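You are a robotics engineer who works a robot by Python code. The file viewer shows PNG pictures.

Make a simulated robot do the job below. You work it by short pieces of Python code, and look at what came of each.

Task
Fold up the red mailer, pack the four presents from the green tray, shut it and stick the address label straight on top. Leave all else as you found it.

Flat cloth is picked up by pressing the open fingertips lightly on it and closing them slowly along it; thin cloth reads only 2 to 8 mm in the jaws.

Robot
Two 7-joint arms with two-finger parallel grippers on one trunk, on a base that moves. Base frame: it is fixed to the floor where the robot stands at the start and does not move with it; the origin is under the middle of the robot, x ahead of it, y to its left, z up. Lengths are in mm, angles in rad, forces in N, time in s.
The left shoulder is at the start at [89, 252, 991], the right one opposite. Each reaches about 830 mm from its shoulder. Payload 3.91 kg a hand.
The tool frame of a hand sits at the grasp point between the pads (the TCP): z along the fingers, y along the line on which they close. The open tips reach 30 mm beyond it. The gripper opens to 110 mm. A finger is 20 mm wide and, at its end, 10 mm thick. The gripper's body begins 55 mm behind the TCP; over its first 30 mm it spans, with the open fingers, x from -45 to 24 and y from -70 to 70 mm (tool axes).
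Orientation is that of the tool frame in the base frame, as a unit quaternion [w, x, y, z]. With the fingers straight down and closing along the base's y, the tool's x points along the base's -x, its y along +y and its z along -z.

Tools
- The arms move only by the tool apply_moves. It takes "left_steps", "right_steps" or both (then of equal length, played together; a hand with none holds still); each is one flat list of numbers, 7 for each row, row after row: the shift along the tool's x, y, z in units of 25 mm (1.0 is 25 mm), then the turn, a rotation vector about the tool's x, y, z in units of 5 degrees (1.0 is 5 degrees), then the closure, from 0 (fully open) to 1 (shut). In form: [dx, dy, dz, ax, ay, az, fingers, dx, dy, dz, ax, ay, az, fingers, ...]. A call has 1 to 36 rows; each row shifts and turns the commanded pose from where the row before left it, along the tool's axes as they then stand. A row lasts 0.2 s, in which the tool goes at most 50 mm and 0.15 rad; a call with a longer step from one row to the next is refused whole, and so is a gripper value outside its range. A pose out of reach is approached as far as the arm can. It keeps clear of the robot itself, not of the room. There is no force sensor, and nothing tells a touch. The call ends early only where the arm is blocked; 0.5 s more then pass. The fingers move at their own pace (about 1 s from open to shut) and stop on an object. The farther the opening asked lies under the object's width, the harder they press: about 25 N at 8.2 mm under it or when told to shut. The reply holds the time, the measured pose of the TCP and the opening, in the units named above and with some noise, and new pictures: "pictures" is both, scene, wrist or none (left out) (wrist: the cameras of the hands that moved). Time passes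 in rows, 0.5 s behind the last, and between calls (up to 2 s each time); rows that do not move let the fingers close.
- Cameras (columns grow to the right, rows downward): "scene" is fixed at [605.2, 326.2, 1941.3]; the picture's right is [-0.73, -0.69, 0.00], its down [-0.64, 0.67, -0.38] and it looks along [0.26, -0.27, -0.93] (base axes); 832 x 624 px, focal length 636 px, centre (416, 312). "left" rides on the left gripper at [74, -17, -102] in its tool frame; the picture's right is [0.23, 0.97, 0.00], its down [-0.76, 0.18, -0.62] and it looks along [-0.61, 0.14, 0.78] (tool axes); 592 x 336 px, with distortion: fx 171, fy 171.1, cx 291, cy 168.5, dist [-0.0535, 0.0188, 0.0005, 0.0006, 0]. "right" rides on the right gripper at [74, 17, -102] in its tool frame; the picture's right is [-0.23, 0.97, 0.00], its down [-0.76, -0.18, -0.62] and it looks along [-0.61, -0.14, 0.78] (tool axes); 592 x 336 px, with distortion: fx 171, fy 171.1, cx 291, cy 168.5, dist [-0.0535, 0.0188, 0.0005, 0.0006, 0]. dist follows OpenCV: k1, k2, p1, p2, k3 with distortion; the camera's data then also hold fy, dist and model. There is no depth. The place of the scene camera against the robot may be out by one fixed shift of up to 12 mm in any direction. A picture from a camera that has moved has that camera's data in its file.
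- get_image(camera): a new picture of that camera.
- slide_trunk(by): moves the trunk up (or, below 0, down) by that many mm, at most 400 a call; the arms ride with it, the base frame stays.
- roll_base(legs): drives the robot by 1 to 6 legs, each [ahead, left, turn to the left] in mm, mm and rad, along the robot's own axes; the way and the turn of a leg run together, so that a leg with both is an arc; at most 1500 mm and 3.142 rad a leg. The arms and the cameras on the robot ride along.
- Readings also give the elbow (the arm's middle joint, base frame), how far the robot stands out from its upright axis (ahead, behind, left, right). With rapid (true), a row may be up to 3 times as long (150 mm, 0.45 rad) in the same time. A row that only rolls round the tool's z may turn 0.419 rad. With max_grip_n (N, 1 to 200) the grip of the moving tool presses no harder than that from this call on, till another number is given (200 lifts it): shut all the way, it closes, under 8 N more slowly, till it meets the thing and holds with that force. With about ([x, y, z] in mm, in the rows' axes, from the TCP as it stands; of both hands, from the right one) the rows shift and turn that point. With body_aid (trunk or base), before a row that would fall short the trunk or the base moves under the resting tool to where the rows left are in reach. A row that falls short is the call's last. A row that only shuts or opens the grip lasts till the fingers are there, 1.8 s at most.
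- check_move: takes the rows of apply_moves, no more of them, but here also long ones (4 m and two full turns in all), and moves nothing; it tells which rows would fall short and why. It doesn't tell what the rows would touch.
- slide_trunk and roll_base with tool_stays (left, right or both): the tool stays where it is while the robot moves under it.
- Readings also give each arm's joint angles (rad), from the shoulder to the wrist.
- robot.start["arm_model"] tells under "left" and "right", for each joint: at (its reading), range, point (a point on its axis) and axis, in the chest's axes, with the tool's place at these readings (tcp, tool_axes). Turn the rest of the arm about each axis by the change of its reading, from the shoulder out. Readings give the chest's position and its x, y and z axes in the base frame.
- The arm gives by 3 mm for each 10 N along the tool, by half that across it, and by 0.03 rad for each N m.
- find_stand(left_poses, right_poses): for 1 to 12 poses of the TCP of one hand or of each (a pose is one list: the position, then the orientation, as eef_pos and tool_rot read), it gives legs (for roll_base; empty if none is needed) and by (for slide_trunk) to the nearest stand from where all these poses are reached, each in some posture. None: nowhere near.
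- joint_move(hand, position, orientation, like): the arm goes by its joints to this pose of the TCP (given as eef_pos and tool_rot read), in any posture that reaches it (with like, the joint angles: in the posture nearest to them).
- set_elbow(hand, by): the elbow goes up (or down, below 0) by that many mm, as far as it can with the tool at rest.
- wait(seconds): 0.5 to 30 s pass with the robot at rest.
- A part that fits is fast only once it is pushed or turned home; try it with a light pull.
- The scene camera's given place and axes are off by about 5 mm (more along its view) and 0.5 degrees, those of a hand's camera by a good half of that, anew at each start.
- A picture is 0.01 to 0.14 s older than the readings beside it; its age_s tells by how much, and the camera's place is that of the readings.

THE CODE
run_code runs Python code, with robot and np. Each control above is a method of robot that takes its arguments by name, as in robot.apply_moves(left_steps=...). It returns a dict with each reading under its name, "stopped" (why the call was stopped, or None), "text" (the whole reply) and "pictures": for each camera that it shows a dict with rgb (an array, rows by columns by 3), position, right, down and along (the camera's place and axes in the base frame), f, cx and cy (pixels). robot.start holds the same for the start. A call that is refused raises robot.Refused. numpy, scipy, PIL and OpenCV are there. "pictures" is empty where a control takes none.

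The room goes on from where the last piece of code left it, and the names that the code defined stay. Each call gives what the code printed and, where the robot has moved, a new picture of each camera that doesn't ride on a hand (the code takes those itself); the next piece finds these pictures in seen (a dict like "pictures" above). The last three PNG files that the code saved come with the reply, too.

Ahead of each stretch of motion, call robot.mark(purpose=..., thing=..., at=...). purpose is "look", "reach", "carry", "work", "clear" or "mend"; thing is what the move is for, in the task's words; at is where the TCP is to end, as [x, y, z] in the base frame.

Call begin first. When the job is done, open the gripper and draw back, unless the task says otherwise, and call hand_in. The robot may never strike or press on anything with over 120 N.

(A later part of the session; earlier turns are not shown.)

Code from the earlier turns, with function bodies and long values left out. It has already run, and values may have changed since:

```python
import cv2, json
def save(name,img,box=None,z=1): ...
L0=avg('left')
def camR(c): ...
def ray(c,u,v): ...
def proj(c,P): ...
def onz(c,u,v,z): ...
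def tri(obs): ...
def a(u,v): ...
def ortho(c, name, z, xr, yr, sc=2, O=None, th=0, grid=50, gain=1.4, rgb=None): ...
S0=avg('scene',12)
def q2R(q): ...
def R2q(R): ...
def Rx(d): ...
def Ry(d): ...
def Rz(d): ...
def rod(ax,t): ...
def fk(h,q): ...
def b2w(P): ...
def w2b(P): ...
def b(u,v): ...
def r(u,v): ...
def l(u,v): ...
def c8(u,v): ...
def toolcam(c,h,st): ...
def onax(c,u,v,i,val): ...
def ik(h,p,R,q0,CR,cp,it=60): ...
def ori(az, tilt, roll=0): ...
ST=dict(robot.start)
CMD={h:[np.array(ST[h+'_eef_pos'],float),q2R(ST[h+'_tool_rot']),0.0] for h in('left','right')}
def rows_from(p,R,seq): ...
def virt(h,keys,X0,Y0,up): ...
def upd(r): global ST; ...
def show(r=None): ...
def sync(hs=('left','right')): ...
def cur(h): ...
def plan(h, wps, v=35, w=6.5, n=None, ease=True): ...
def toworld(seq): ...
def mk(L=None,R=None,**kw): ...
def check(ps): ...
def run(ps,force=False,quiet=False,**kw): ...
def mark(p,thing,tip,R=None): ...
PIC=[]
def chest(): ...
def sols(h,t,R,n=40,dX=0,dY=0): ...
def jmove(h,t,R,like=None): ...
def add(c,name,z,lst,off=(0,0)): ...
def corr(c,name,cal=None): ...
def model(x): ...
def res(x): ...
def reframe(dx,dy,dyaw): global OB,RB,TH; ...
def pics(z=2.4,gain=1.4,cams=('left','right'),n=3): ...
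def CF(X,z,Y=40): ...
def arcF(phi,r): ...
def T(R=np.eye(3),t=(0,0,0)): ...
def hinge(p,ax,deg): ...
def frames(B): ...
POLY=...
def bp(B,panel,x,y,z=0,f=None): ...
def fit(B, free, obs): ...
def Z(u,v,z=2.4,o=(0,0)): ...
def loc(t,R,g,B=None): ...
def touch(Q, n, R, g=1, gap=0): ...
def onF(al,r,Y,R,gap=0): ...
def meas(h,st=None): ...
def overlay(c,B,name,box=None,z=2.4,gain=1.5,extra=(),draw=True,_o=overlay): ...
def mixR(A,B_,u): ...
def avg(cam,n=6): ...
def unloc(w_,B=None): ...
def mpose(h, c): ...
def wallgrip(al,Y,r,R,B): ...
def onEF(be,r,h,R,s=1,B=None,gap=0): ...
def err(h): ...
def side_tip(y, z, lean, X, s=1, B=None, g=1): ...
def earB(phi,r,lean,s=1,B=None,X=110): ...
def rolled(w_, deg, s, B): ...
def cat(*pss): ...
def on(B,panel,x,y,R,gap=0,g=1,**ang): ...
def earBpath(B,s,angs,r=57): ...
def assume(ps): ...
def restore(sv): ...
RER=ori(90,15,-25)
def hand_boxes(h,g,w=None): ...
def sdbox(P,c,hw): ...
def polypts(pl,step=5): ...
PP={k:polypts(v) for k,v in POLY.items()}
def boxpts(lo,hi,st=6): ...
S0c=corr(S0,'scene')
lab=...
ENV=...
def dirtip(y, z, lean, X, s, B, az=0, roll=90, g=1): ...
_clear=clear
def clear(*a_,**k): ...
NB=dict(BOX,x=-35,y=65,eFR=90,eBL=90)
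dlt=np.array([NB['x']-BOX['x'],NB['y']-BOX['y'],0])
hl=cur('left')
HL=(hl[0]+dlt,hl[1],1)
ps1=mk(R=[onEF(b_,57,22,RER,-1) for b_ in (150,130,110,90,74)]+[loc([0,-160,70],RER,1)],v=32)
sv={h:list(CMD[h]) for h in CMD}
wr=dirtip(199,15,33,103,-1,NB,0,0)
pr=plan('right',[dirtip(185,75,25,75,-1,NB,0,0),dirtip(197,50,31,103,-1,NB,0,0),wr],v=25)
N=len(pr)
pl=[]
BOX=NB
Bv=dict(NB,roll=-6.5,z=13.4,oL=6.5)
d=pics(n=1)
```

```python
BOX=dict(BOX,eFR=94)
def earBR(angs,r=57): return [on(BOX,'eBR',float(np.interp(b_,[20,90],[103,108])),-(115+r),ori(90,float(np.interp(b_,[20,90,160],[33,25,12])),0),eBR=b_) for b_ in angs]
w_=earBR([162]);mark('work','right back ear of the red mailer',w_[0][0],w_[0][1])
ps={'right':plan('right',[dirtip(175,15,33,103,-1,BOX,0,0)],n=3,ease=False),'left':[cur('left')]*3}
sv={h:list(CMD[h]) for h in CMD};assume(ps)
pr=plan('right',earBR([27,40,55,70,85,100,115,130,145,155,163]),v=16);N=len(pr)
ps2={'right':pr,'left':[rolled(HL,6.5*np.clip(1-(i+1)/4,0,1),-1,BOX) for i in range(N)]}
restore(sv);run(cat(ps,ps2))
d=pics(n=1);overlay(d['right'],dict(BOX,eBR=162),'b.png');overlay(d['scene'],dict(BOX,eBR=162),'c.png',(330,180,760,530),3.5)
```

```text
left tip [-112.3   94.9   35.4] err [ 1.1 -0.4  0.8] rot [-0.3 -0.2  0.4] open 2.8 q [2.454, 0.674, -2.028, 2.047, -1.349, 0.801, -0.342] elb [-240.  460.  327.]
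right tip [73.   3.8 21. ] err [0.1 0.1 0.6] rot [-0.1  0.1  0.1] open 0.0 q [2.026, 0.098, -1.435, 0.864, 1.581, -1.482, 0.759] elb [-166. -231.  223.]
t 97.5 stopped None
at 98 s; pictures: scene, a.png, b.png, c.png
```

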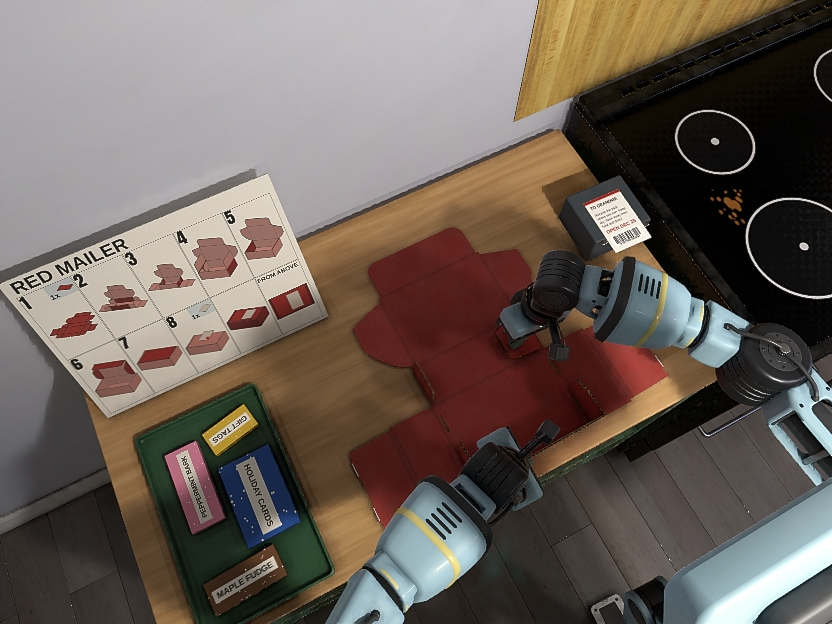

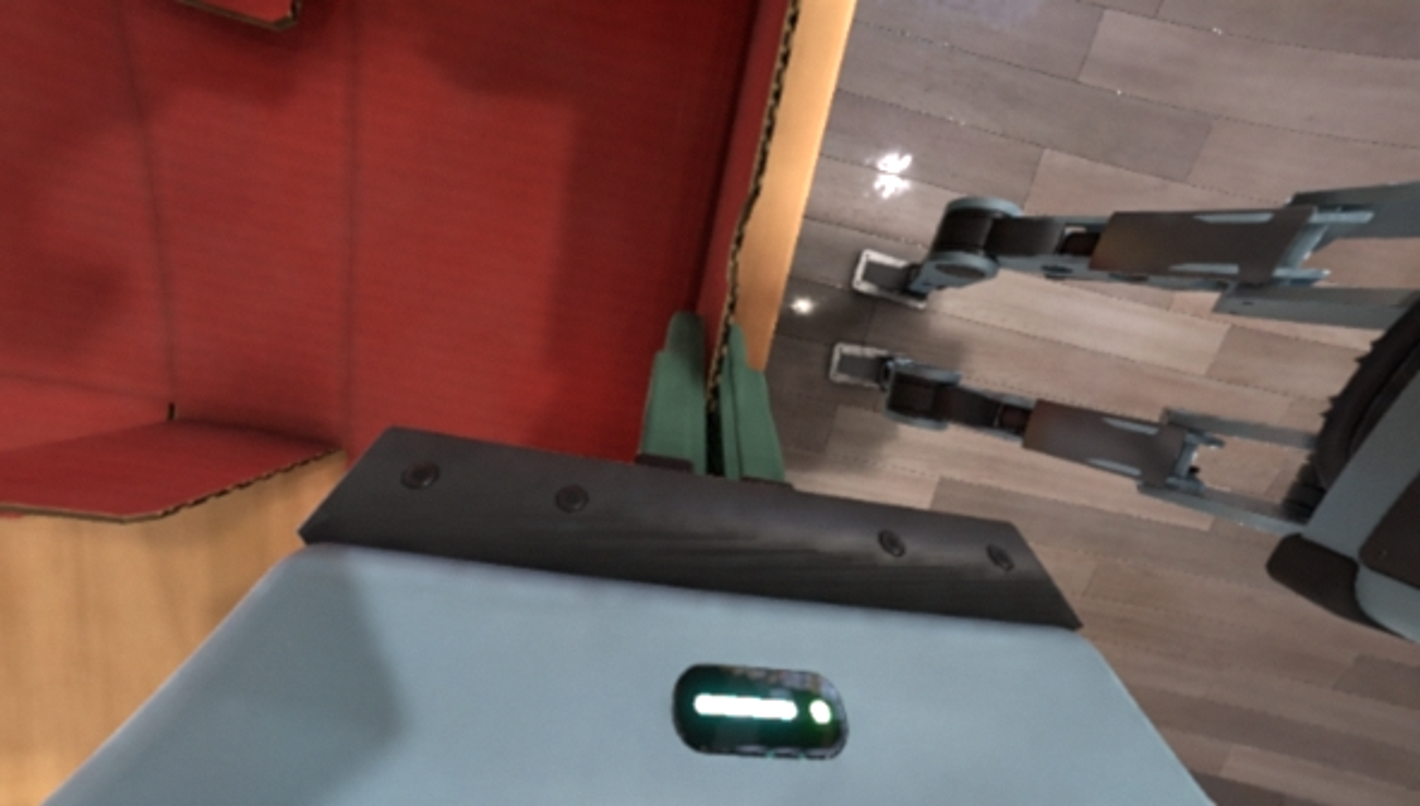

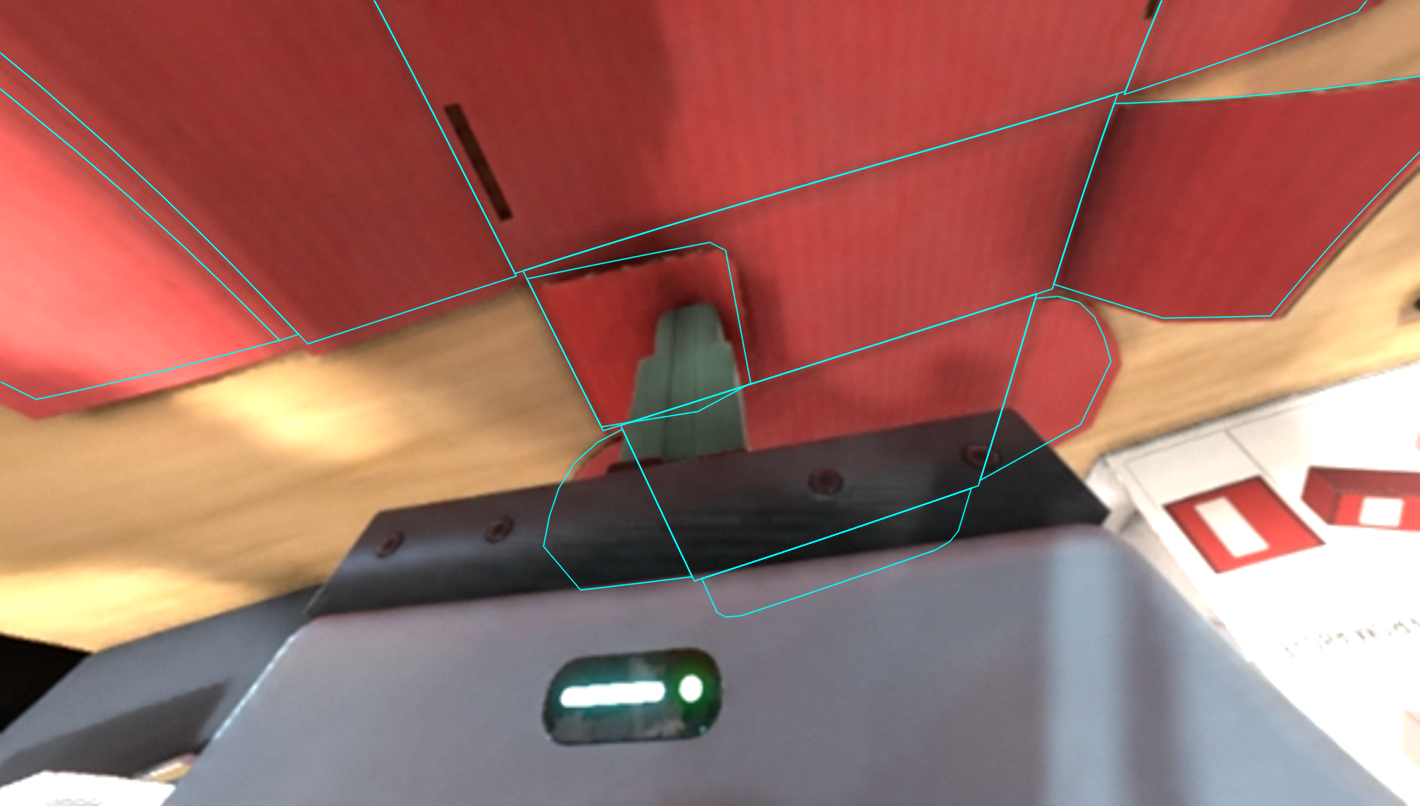

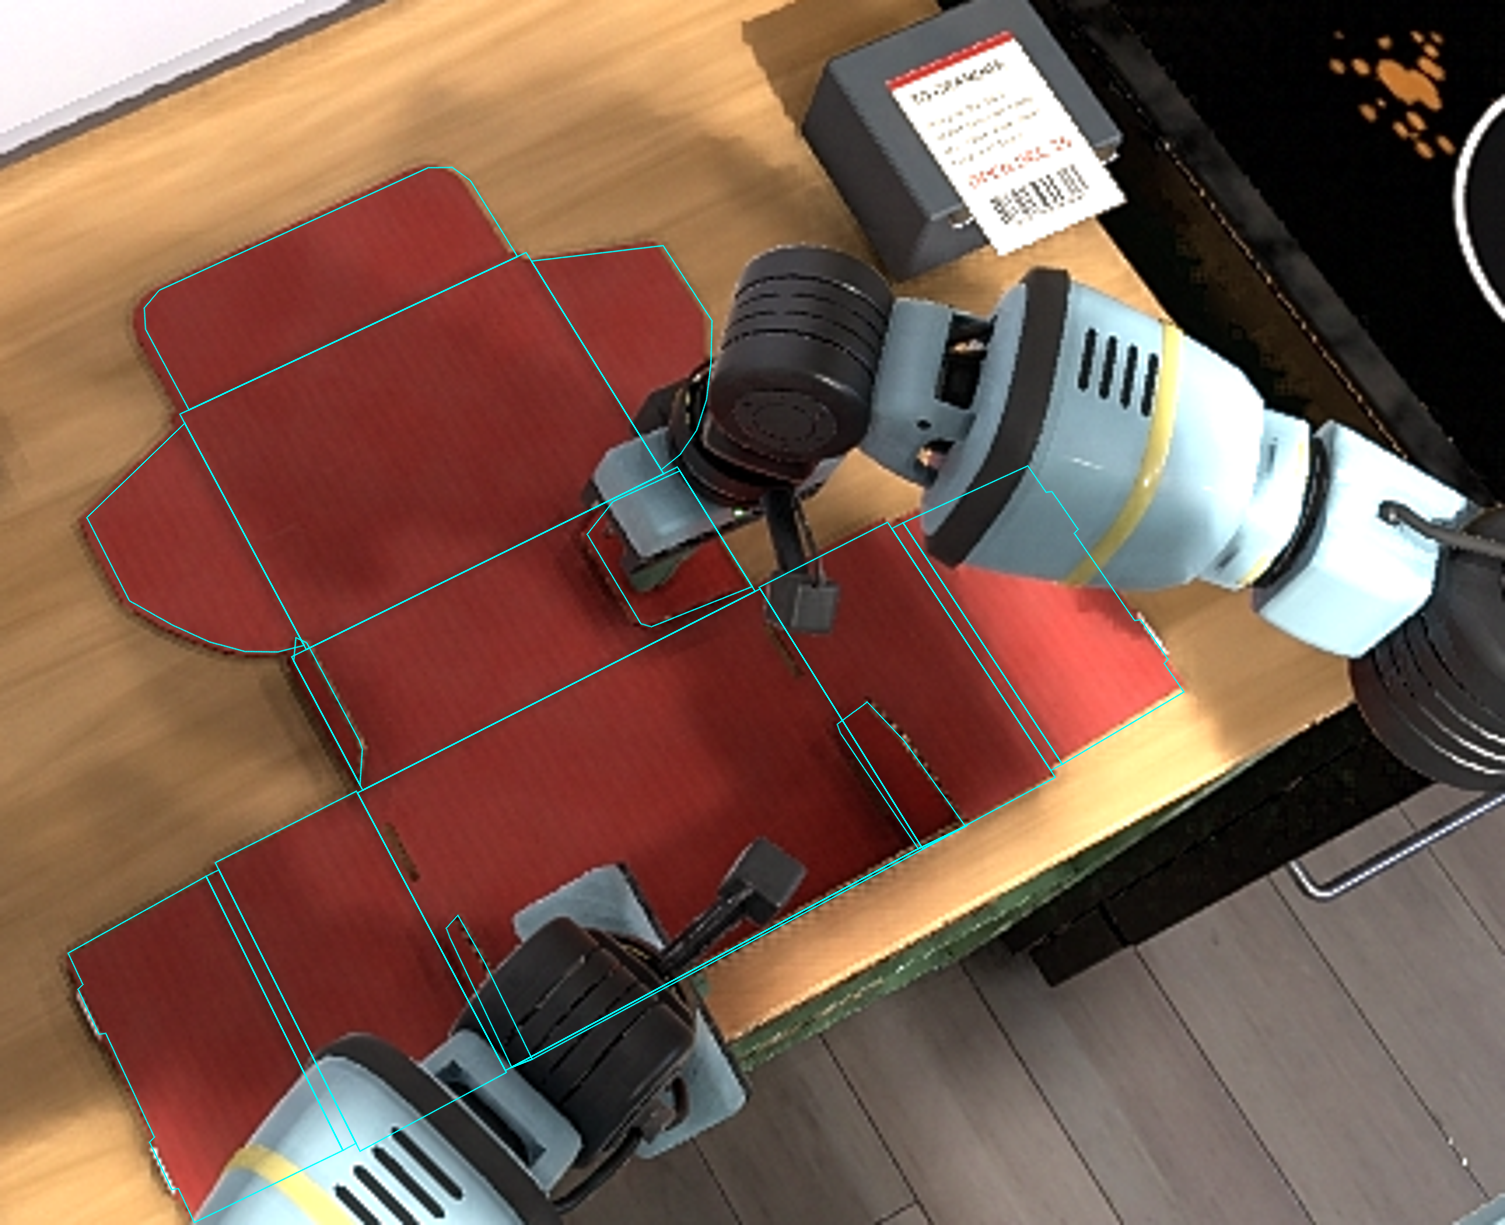

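```python
mark('work','right back ear of the red mailer',cur('right')[0],cur('right')[1])
t0=ST['clock']
r_=upd(robot.roll_base(legs=[[80.,22.,0.]],tool_stays='both'));show();print(w2b(list(ST['robot x, y, heading'][:2])+[850]),ST['robot x, y, heading'],ST['clock']-t0)
d=pics(n=1);overlay(d['right'],dict(BOX,eBR=162),'b.png');overlay(d['scene'],dict(BOX,eBR=162),'c.png',(330,180,760,530),3.5)
```

```text
left tip [-112.9   94.3   36.1] err [ 0.6 -1.1  1.5] rot [-0.3 -0.1  0.3] open 2.8 q [2.536, 0.634, -2.07, 2.309, -1.555, 0.733, 0.033] elb [-165.  473.  349.]
right tip [73.2  3.5 21.2] err [ 0.2 -0.3  0.8] rot [-0.1 -0.   0.1] open 0.0 q [2.007, 0.36, -1.452, 1.431, 1.574, -1.463, 1.065] elb [-100. -296.  220.]
t 100.1 stopped None
[-494.67   42.98    0.  ] [226.7, 159.6, -0.34] 2.5999999999999943
at 100 s; pictures: scene, a.png, b.png, c.png
```

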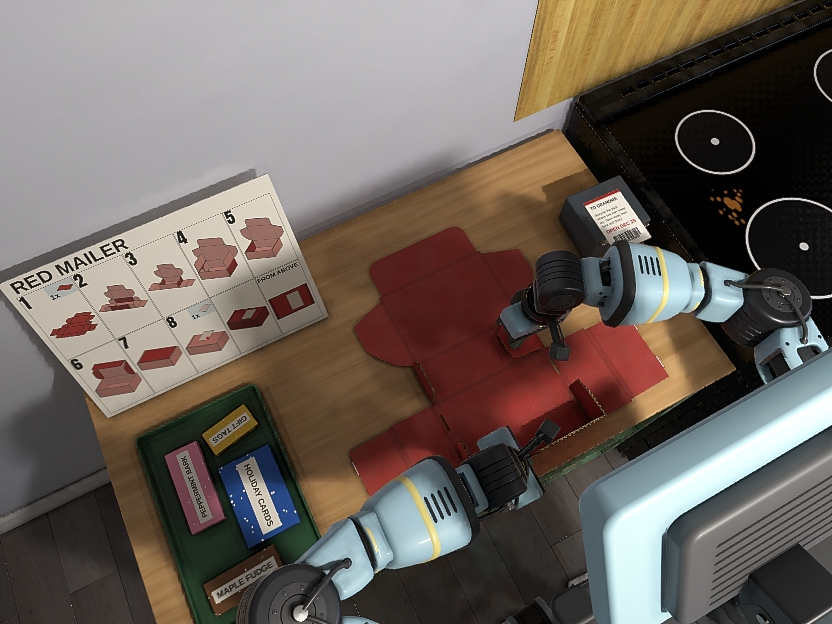

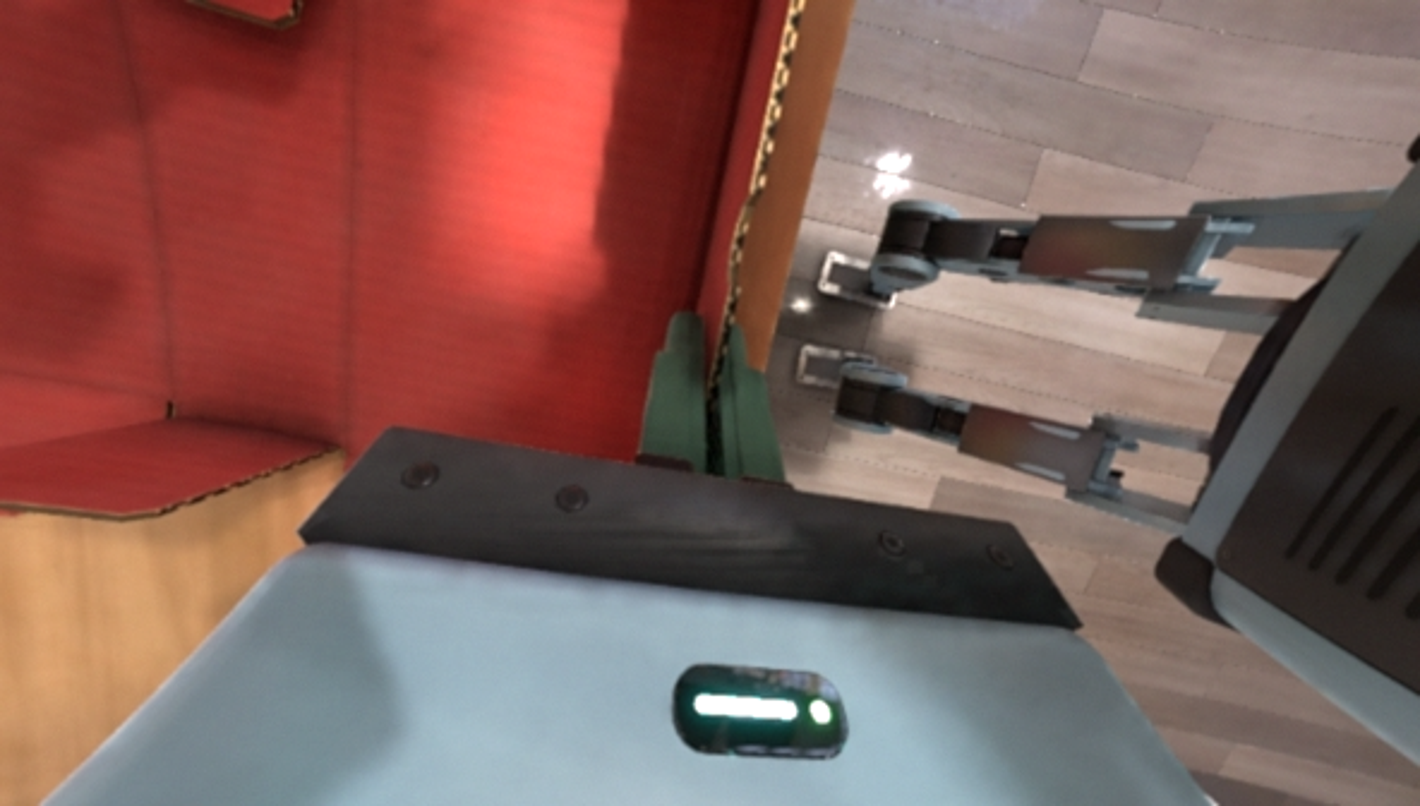

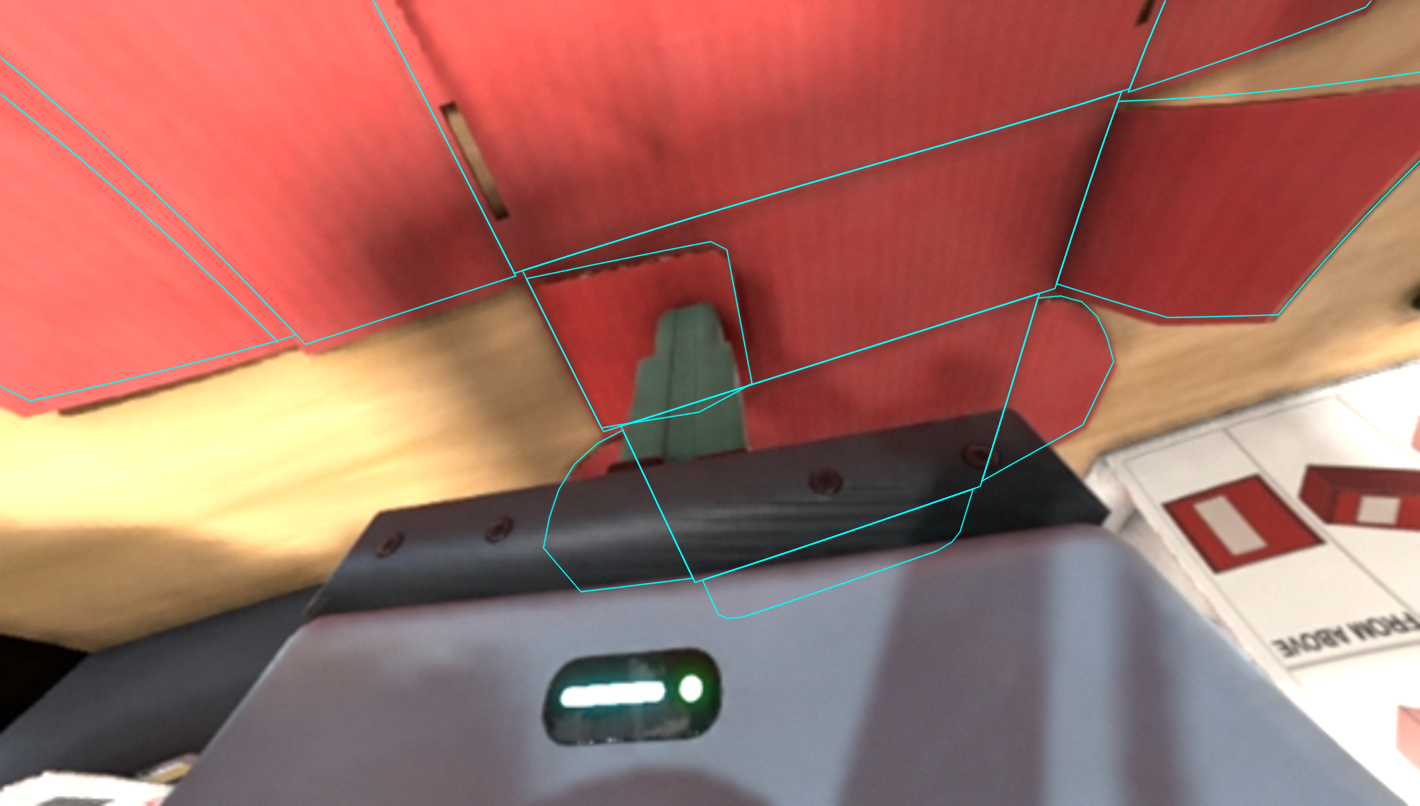

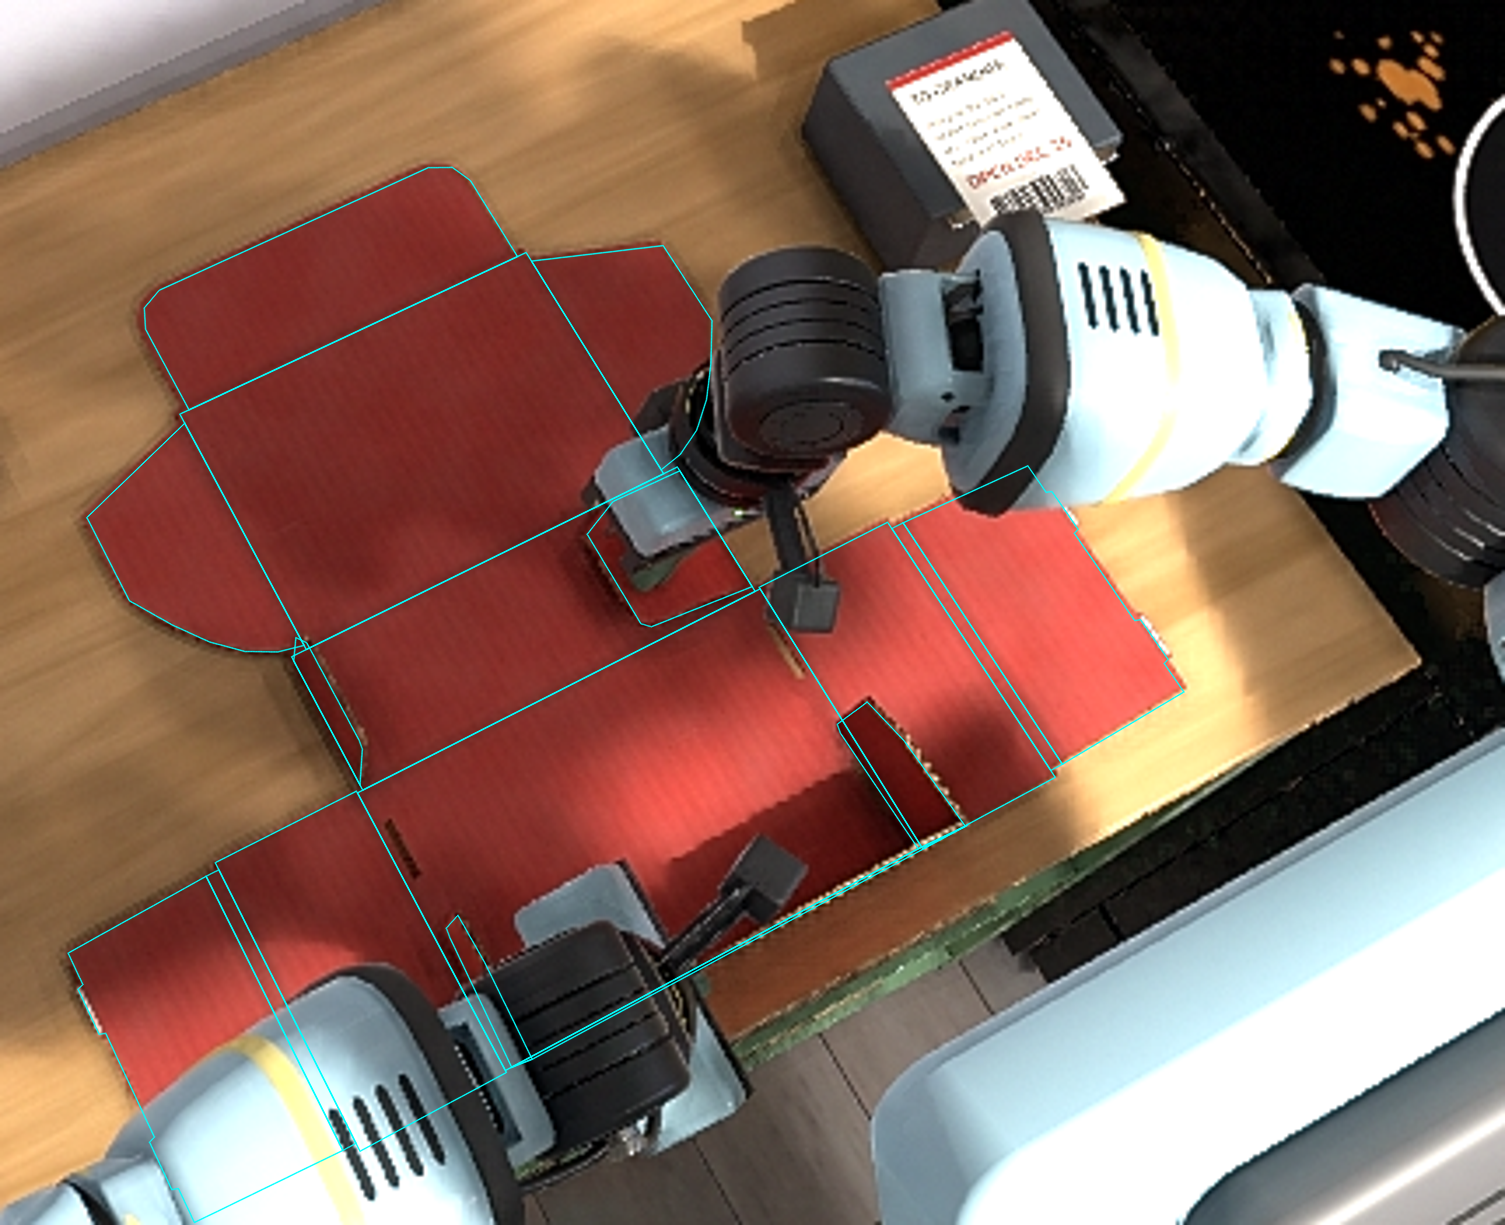

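```python
upd(robot.wait(seconds=1))
BOX=dict(BOX,x=-34,y=65.5,yaw=.2,eBR=91)
def eargrip(al,tilt,g=1,h=36,l=48,dep=19,B=None,dr=0,Y=-115):
    a_=np.radians(al);k=1-dr/np.hypot(h,l);c=np.array([76+k*(h*np.cos(a_)-l*np.sin(a_)),Y,1.6+k*(h*np.sin(a_)+l*np.cos(a_))]);R=ori(0,tilt)
    return loc(c+dep*R[:,2],R,g,B)
for al,ti in((0,-25),(22,-3),(45,20),(65,21),(90,21)):
    print(al,clear('right',eargrip(al,ti,.97),dict(BOX,B=al),skip=('eBR',)))
w0=eargrip(0,-25,.68);wa=(w0[0]-52*w0[1][:,2],w0[1],.68)
mark('reach','back wall of the red mailer, by its ear',w0[0],w0[1])
ps=mk(R=earBR([145,125,108],60)+[loc([115,-116,88],ori(140,18),1),wa,w0],v=28)
print(check(ps));run(ps)
d=pics(n=1);overlay(d['right'],BOX,'b.png');overlay(d['scene'],BOX,'c.png',(330,180,760,530),3.5)
```

```text
0 []
22 []
45 []
65 []
90 []
every row is in reach
left tip [-112.8   94.3   36. ] err [ 0.8 -1.   1.4] rot [-0.4  0.   0.3] open 2.8 q [2.534, 0.634, -2.07, 2.309, -1.557, 0.731, 0.033] elb [-164.  474.  348.]
right tip [ 70.6 -48.   32. ] err [ 0.3  1.3 -0.4] rot [-0.2  0.   0.1] open 35.1 q [2.049, 0.147, -1.496, 0.853, 1.784, -1.916, 0.764] elb [ -87. -227.  230.]
t 104.3 stopped None
at 104 s; pictures: scene, a.png, b.png, c.png
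```

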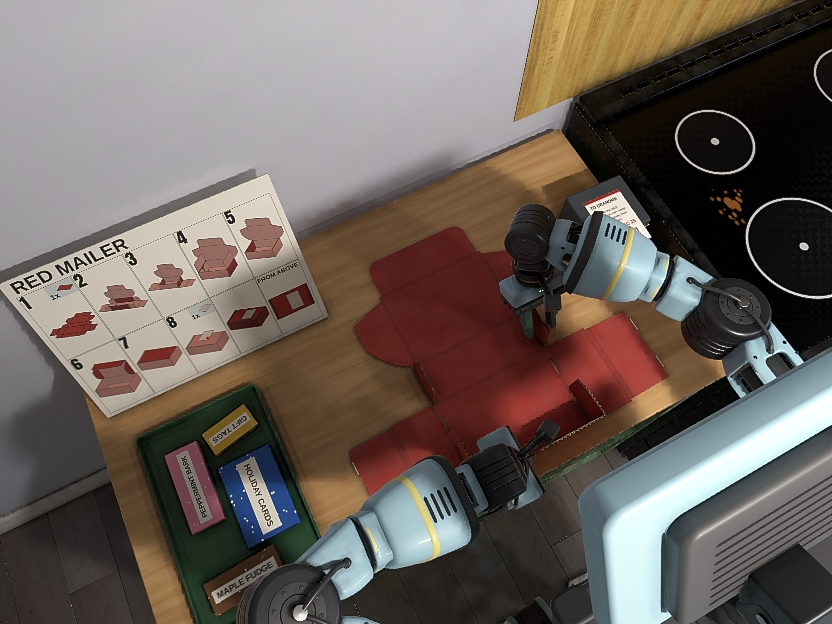

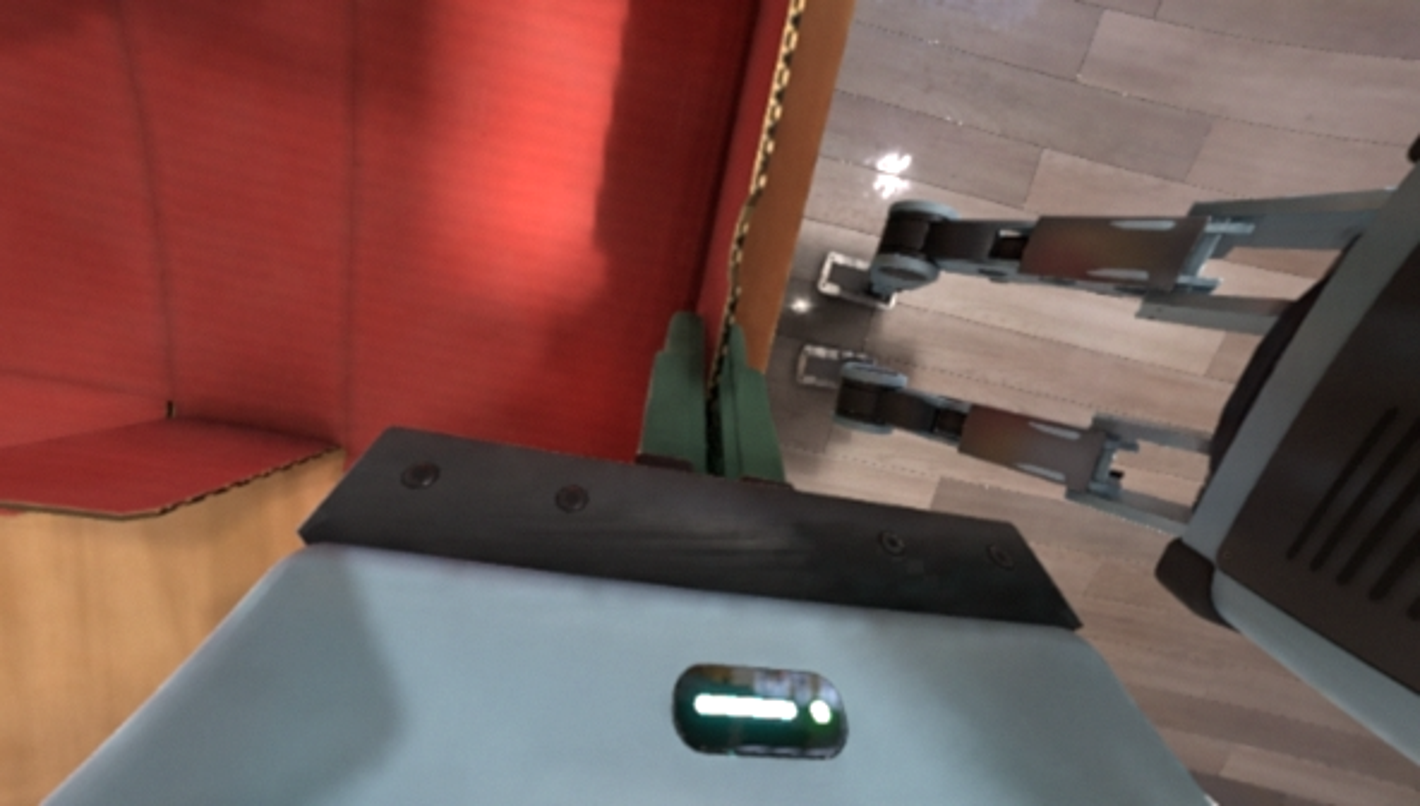

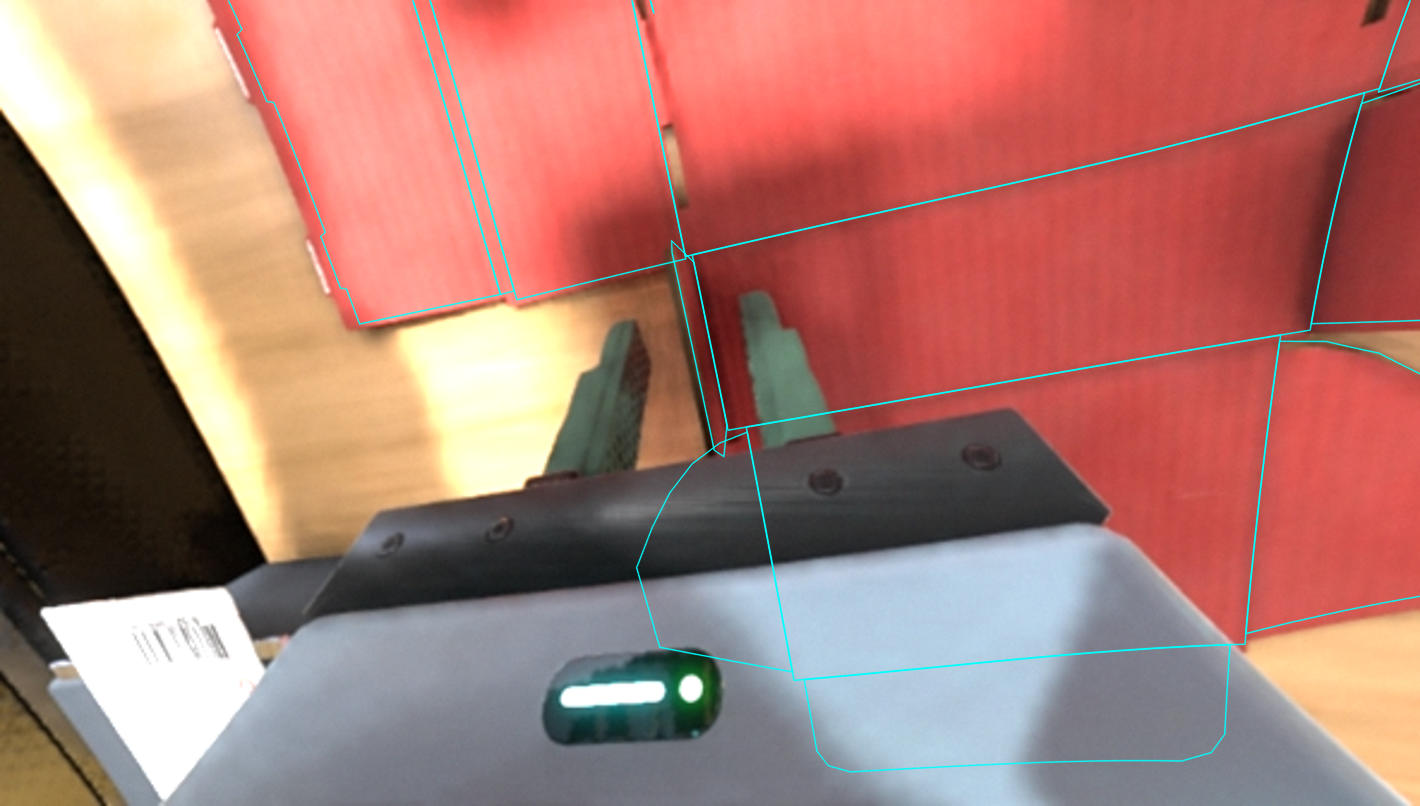

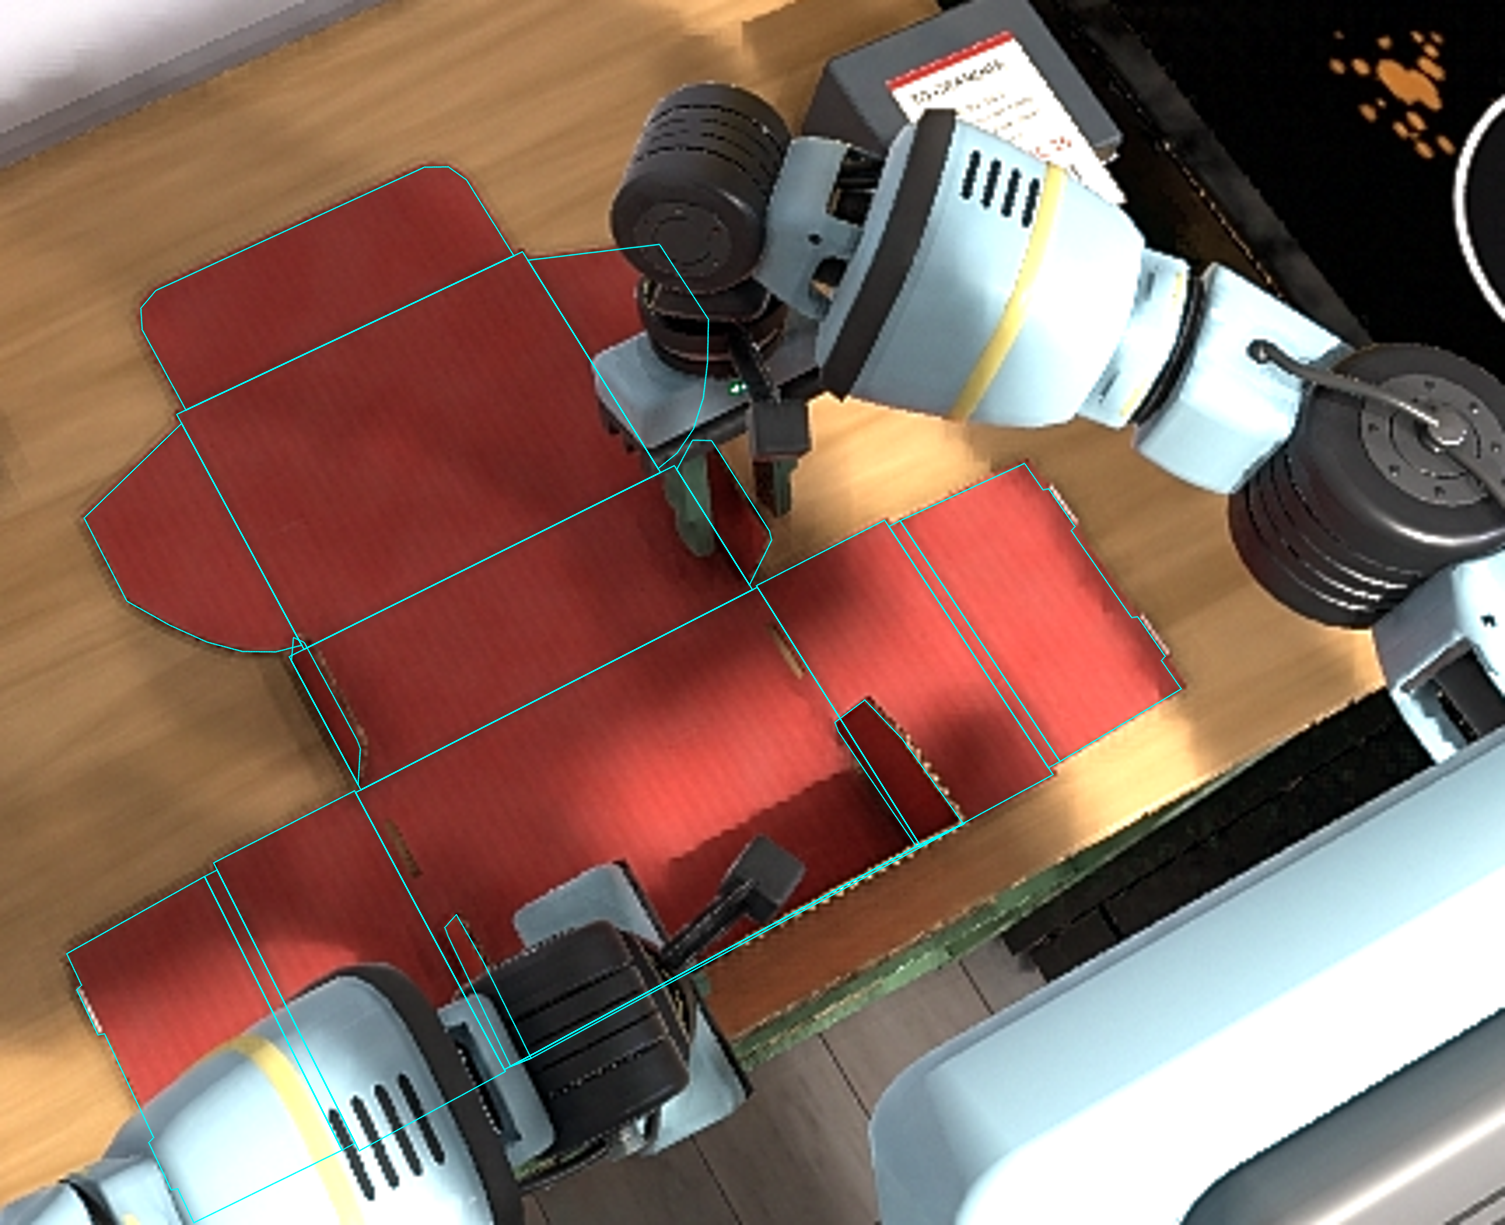

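```python
import inspect
print(BOX)
print(POLY)
print(ENV)
P=pics()
```

```text
{'x': -34, 'y': 65.5, 'yaw': 0.2, 'z': 0, 'pitch': 0, 'roll': 0, 'F': 85, 'B': 0, 'lid': 0, 'tuck': 0, 'eFL': 92, 'eFR': 94, 'eBL': 90, 'eBR': 91, 'wL': 0, 'wR': 0, 'oL': 0, 'oR': 0, 'sL': 0, 'sR': 0, 'iL': 0, 'iR': 0}
{'floor': [(-76, -118), (76, -118), (76, 118), (-76, 118)], 'F': [(-76, -115), (-154.4, -115), (-154.4, 115), (-76, 115)], 'B': [(76, -115), (154.5, -115), (154.5, 115), (76, 115)], 'lid': [(154.5, -106.5), (303, -106.5), (303, 106.5), (154.5, 106.5)], 'tuck': [(303, -101), (357, -101), (369, -96), (375, -84), (375, 84), (369, 96), (357, 101), (303, 101)], 'eBL': [(79, 115), (79.5, 182), (83, 186.5), (137.3, 186.5), (149, 162), (152, 115)], 'eFL': [(-79, 115), (-79.5, 182), (-83, 186.5), (-137.3, 186.5), (-149, 162), (-152, 115)], 'wL': [(157, 106.5), (160, 120), (168, 135), (181, 149), (198, 162), (220, 176), (272, 176), (297, 106.5)], 'oL': [(-77, 118), (-77, 197), (77, 197), (77, 118)], 'sL': [(-73, 197), (-73, 204), (73, 204), (73, 197)], 'iL': [(-73, 204), (-70, 280.5), (-53, 280.5), (-52, 283.5), (-28, 283.5), (-27, 280.5), (27, 280.5), (28, 283.5), (52, 283.5), (53, 280.5), (70, 280.5), (73, 204)], 'eBR': [(79, -115), (79.5, -182), (83, -186.5), (137.3, -186.5), (149, -162), (152, -115)], 'eFR': [(-79, -115), (-79.5, -182), (-83, -186.5), (-137.3, -186.5), (-149, -162), (-152, -115)], 'wR': [(157, -106.5), (160, -120), (168, -135), (181, -149), (198, -162), (220, -176), (272, -176), (297, -106.5)], 'oR': [(-77, -118), (-77, -197), (77, -197), (77, -118)], 'sR': [(-73, -197), (-73, -204), (73, -204), (73, -197)], 'iR': [(-73, -204), (-70, -280.5), (-53, -280.5), (-52, -283.5), (-28, -283.5), (-27, -280.5), (27, -280.5), (28, -283.5), (52, -283.5), (53, -280.5), (70, -280.5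), (73, -204)]}
{'disp': array([[ 155.  , -333.  ,    0.  ],
       [ 155.  , -333.  ,    6.17],
       [ 155.  , -333.  ,   12.33],
       ...,
       [ 265.  , -211.  ,   61.67],
       [ 265.  , -211.  ,   67.83],
       [ 265.  , -211.  ,   74.  ]], shape=(1634, 3)), 'label': array([[ 119., -312.,   72.],
       [ 119., -312.,   78.],
       [ 119., -312.,   84.],
       ...,
       [ 236., -230.,   72.],
       [ 236., -230.,   78.],
       [ 236., -230.,   84.]], shape=(624, 3)), 'stove': array([[-260., -700.,   40.],
       [-260., -700.,   52.],
       [-260., -700.,   64.],
       ...,
       [ 400., -345.,   40.],
       [ 400., -345.,   52.],
       [ 400., -345.,   64.]], shape=(3528, 3)), 'tray': array([[-140.,  438.,    0.],
       [-140.,  438.,   13.],
       [-140.,  438.,   26.],
       ...,
       [ 215.,  665.,    0.],
       [ 215.,  665.,   13.],
       [ 215.,  665.,   26.]], shape=(1234, 3))}
at 104 s; pictures: a.png, b.png
```

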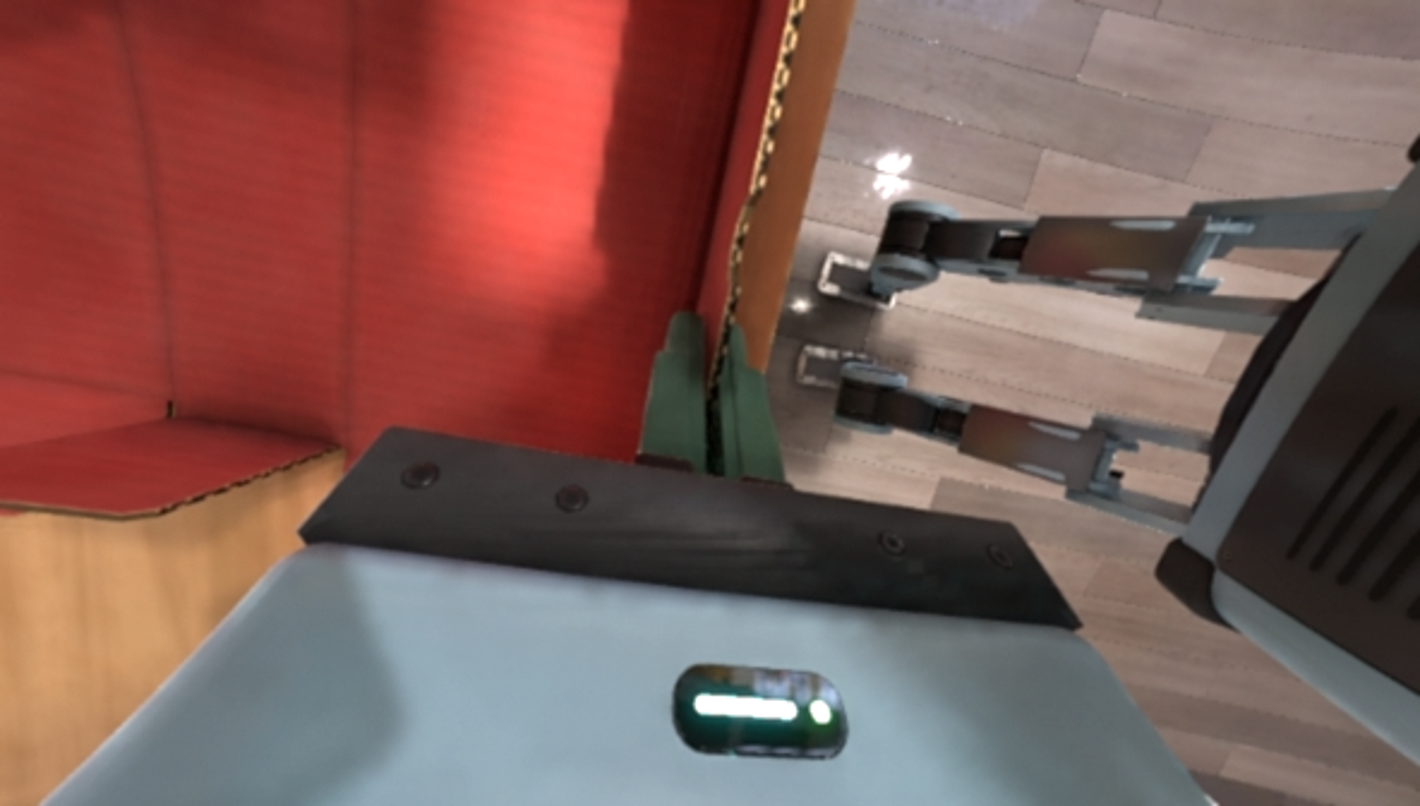

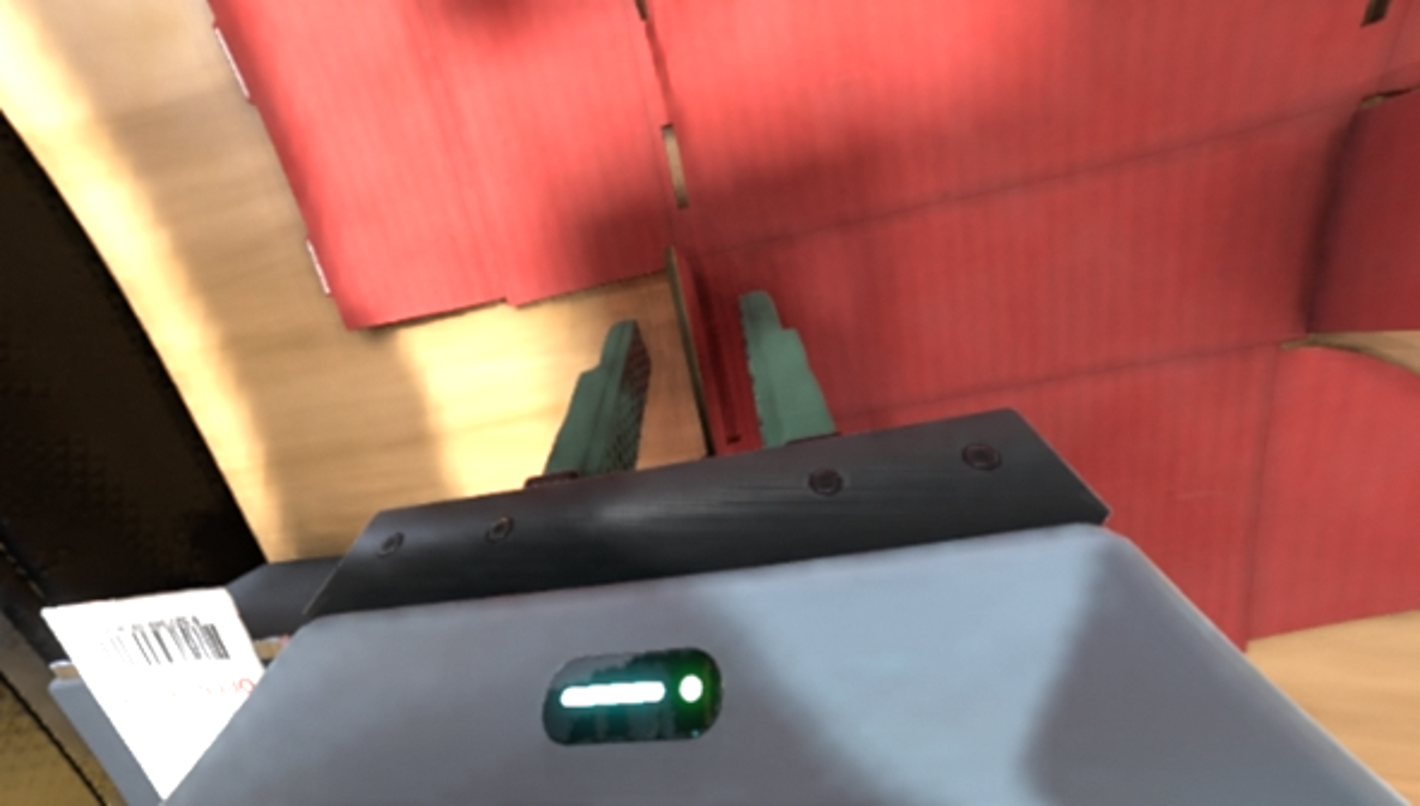

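```python
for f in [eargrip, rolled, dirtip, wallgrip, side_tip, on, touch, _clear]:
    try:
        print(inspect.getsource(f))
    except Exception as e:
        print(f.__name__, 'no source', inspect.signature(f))
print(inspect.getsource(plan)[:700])
overlay(P['scene'],BOX,'a.png',box=(200,100,700,520),z=2.4,gain=1.3,draw=False)
overlay(P['scene'],BOX,'b.png',box=(200,100,700,520),z=2.4,gain=1.3)
show()
```

```text
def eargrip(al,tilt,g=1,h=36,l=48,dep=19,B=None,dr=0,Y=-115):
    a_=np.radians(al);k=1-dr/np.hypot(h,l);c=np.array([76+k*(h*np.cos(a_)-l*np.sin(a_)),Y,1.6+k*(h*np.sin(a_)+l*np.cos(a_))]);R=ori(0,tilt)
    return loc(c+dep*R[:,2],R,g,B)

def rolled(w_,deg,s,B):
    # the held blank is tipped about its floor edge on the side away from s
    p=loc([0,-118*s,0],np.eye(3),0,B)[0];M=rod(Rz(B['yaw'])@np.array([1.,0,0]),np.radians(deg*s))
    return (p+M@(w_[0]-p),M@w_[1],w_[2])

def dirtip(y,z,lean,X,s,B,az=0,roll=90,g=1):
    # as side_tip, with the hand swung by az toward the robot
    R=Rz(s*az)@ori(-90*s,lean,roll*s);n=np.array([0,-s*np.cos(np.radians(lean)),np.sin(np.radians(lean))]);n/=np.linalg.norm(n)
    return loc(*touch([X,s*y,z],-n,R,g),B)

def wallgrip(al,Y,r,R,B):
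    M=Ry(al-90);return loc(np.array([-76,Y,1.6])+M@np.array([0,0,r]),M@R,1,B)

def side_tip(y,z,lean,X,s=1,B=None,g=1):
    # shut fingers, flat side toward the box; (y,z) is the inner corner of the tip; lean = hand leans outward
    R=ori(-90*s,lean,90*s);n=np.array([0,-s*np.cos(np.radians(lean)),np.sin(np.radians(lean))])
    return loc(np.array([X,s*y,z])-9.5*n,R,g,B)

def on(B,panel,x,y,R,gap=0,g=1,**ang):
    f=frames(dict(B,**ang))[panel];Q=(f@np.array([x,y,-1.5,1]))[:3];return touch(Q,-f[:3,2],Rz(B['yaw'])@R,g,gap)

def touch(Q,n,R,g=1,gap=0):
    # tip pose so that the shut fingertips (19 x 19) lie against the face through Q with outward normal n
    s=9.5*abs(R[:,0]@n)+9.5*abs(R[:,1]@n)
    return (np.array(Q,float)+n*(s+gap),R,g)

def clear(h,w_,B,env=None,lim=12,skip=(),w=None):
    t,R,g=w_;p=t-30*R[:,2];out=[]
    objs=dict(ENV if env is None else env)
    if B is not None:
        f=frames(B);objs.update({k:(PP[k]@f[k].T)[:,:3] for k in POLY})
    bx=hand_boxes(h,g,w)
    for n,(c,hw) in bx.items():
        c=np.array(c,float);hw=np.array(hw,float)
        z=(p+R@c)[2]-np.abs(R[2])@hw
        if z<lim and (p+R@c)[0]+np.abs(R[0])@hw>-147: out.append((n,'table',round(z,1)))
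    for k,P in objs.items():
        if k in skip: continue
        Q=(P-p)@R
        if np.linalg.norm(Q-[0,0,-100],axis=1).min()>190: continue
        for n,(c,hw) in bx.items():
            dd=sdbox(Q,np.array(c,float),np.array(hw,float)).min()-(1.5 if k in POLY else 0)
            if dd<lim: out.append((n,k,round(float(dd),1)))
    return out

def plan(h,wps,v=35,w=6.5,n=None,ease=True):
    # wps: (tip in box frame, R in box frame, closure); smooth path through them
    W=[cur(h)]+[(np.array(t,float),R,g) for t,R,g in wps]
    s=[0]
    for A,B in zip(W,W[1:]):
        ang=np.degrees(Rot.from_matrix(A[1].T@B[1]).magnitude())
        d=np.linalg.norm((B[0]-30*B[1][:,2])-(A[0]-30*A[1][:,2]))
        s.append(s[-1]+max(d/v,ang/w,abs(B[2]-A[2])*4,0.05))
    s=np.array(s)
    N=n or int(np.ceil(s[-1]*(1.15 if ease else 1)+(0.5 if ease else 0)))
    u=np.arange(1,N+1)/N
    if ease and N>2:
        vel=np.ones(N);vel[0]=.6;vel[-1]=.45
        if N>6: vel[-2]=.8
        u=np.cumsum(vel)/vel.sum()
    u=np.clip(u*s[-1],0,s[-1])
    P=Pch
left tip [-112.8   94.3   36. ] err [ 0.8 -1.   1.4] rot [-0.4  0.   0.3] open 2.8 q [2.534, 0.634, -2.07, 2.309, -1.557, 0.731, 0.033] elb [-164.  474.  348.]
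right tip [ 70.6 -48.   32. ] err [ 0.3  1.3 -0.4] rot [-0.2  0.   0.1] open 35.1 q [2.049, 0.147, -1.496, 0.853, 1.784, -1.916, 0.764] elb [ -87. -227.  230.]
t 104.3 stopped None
at 104 s; pictures: a.png, b.png
```

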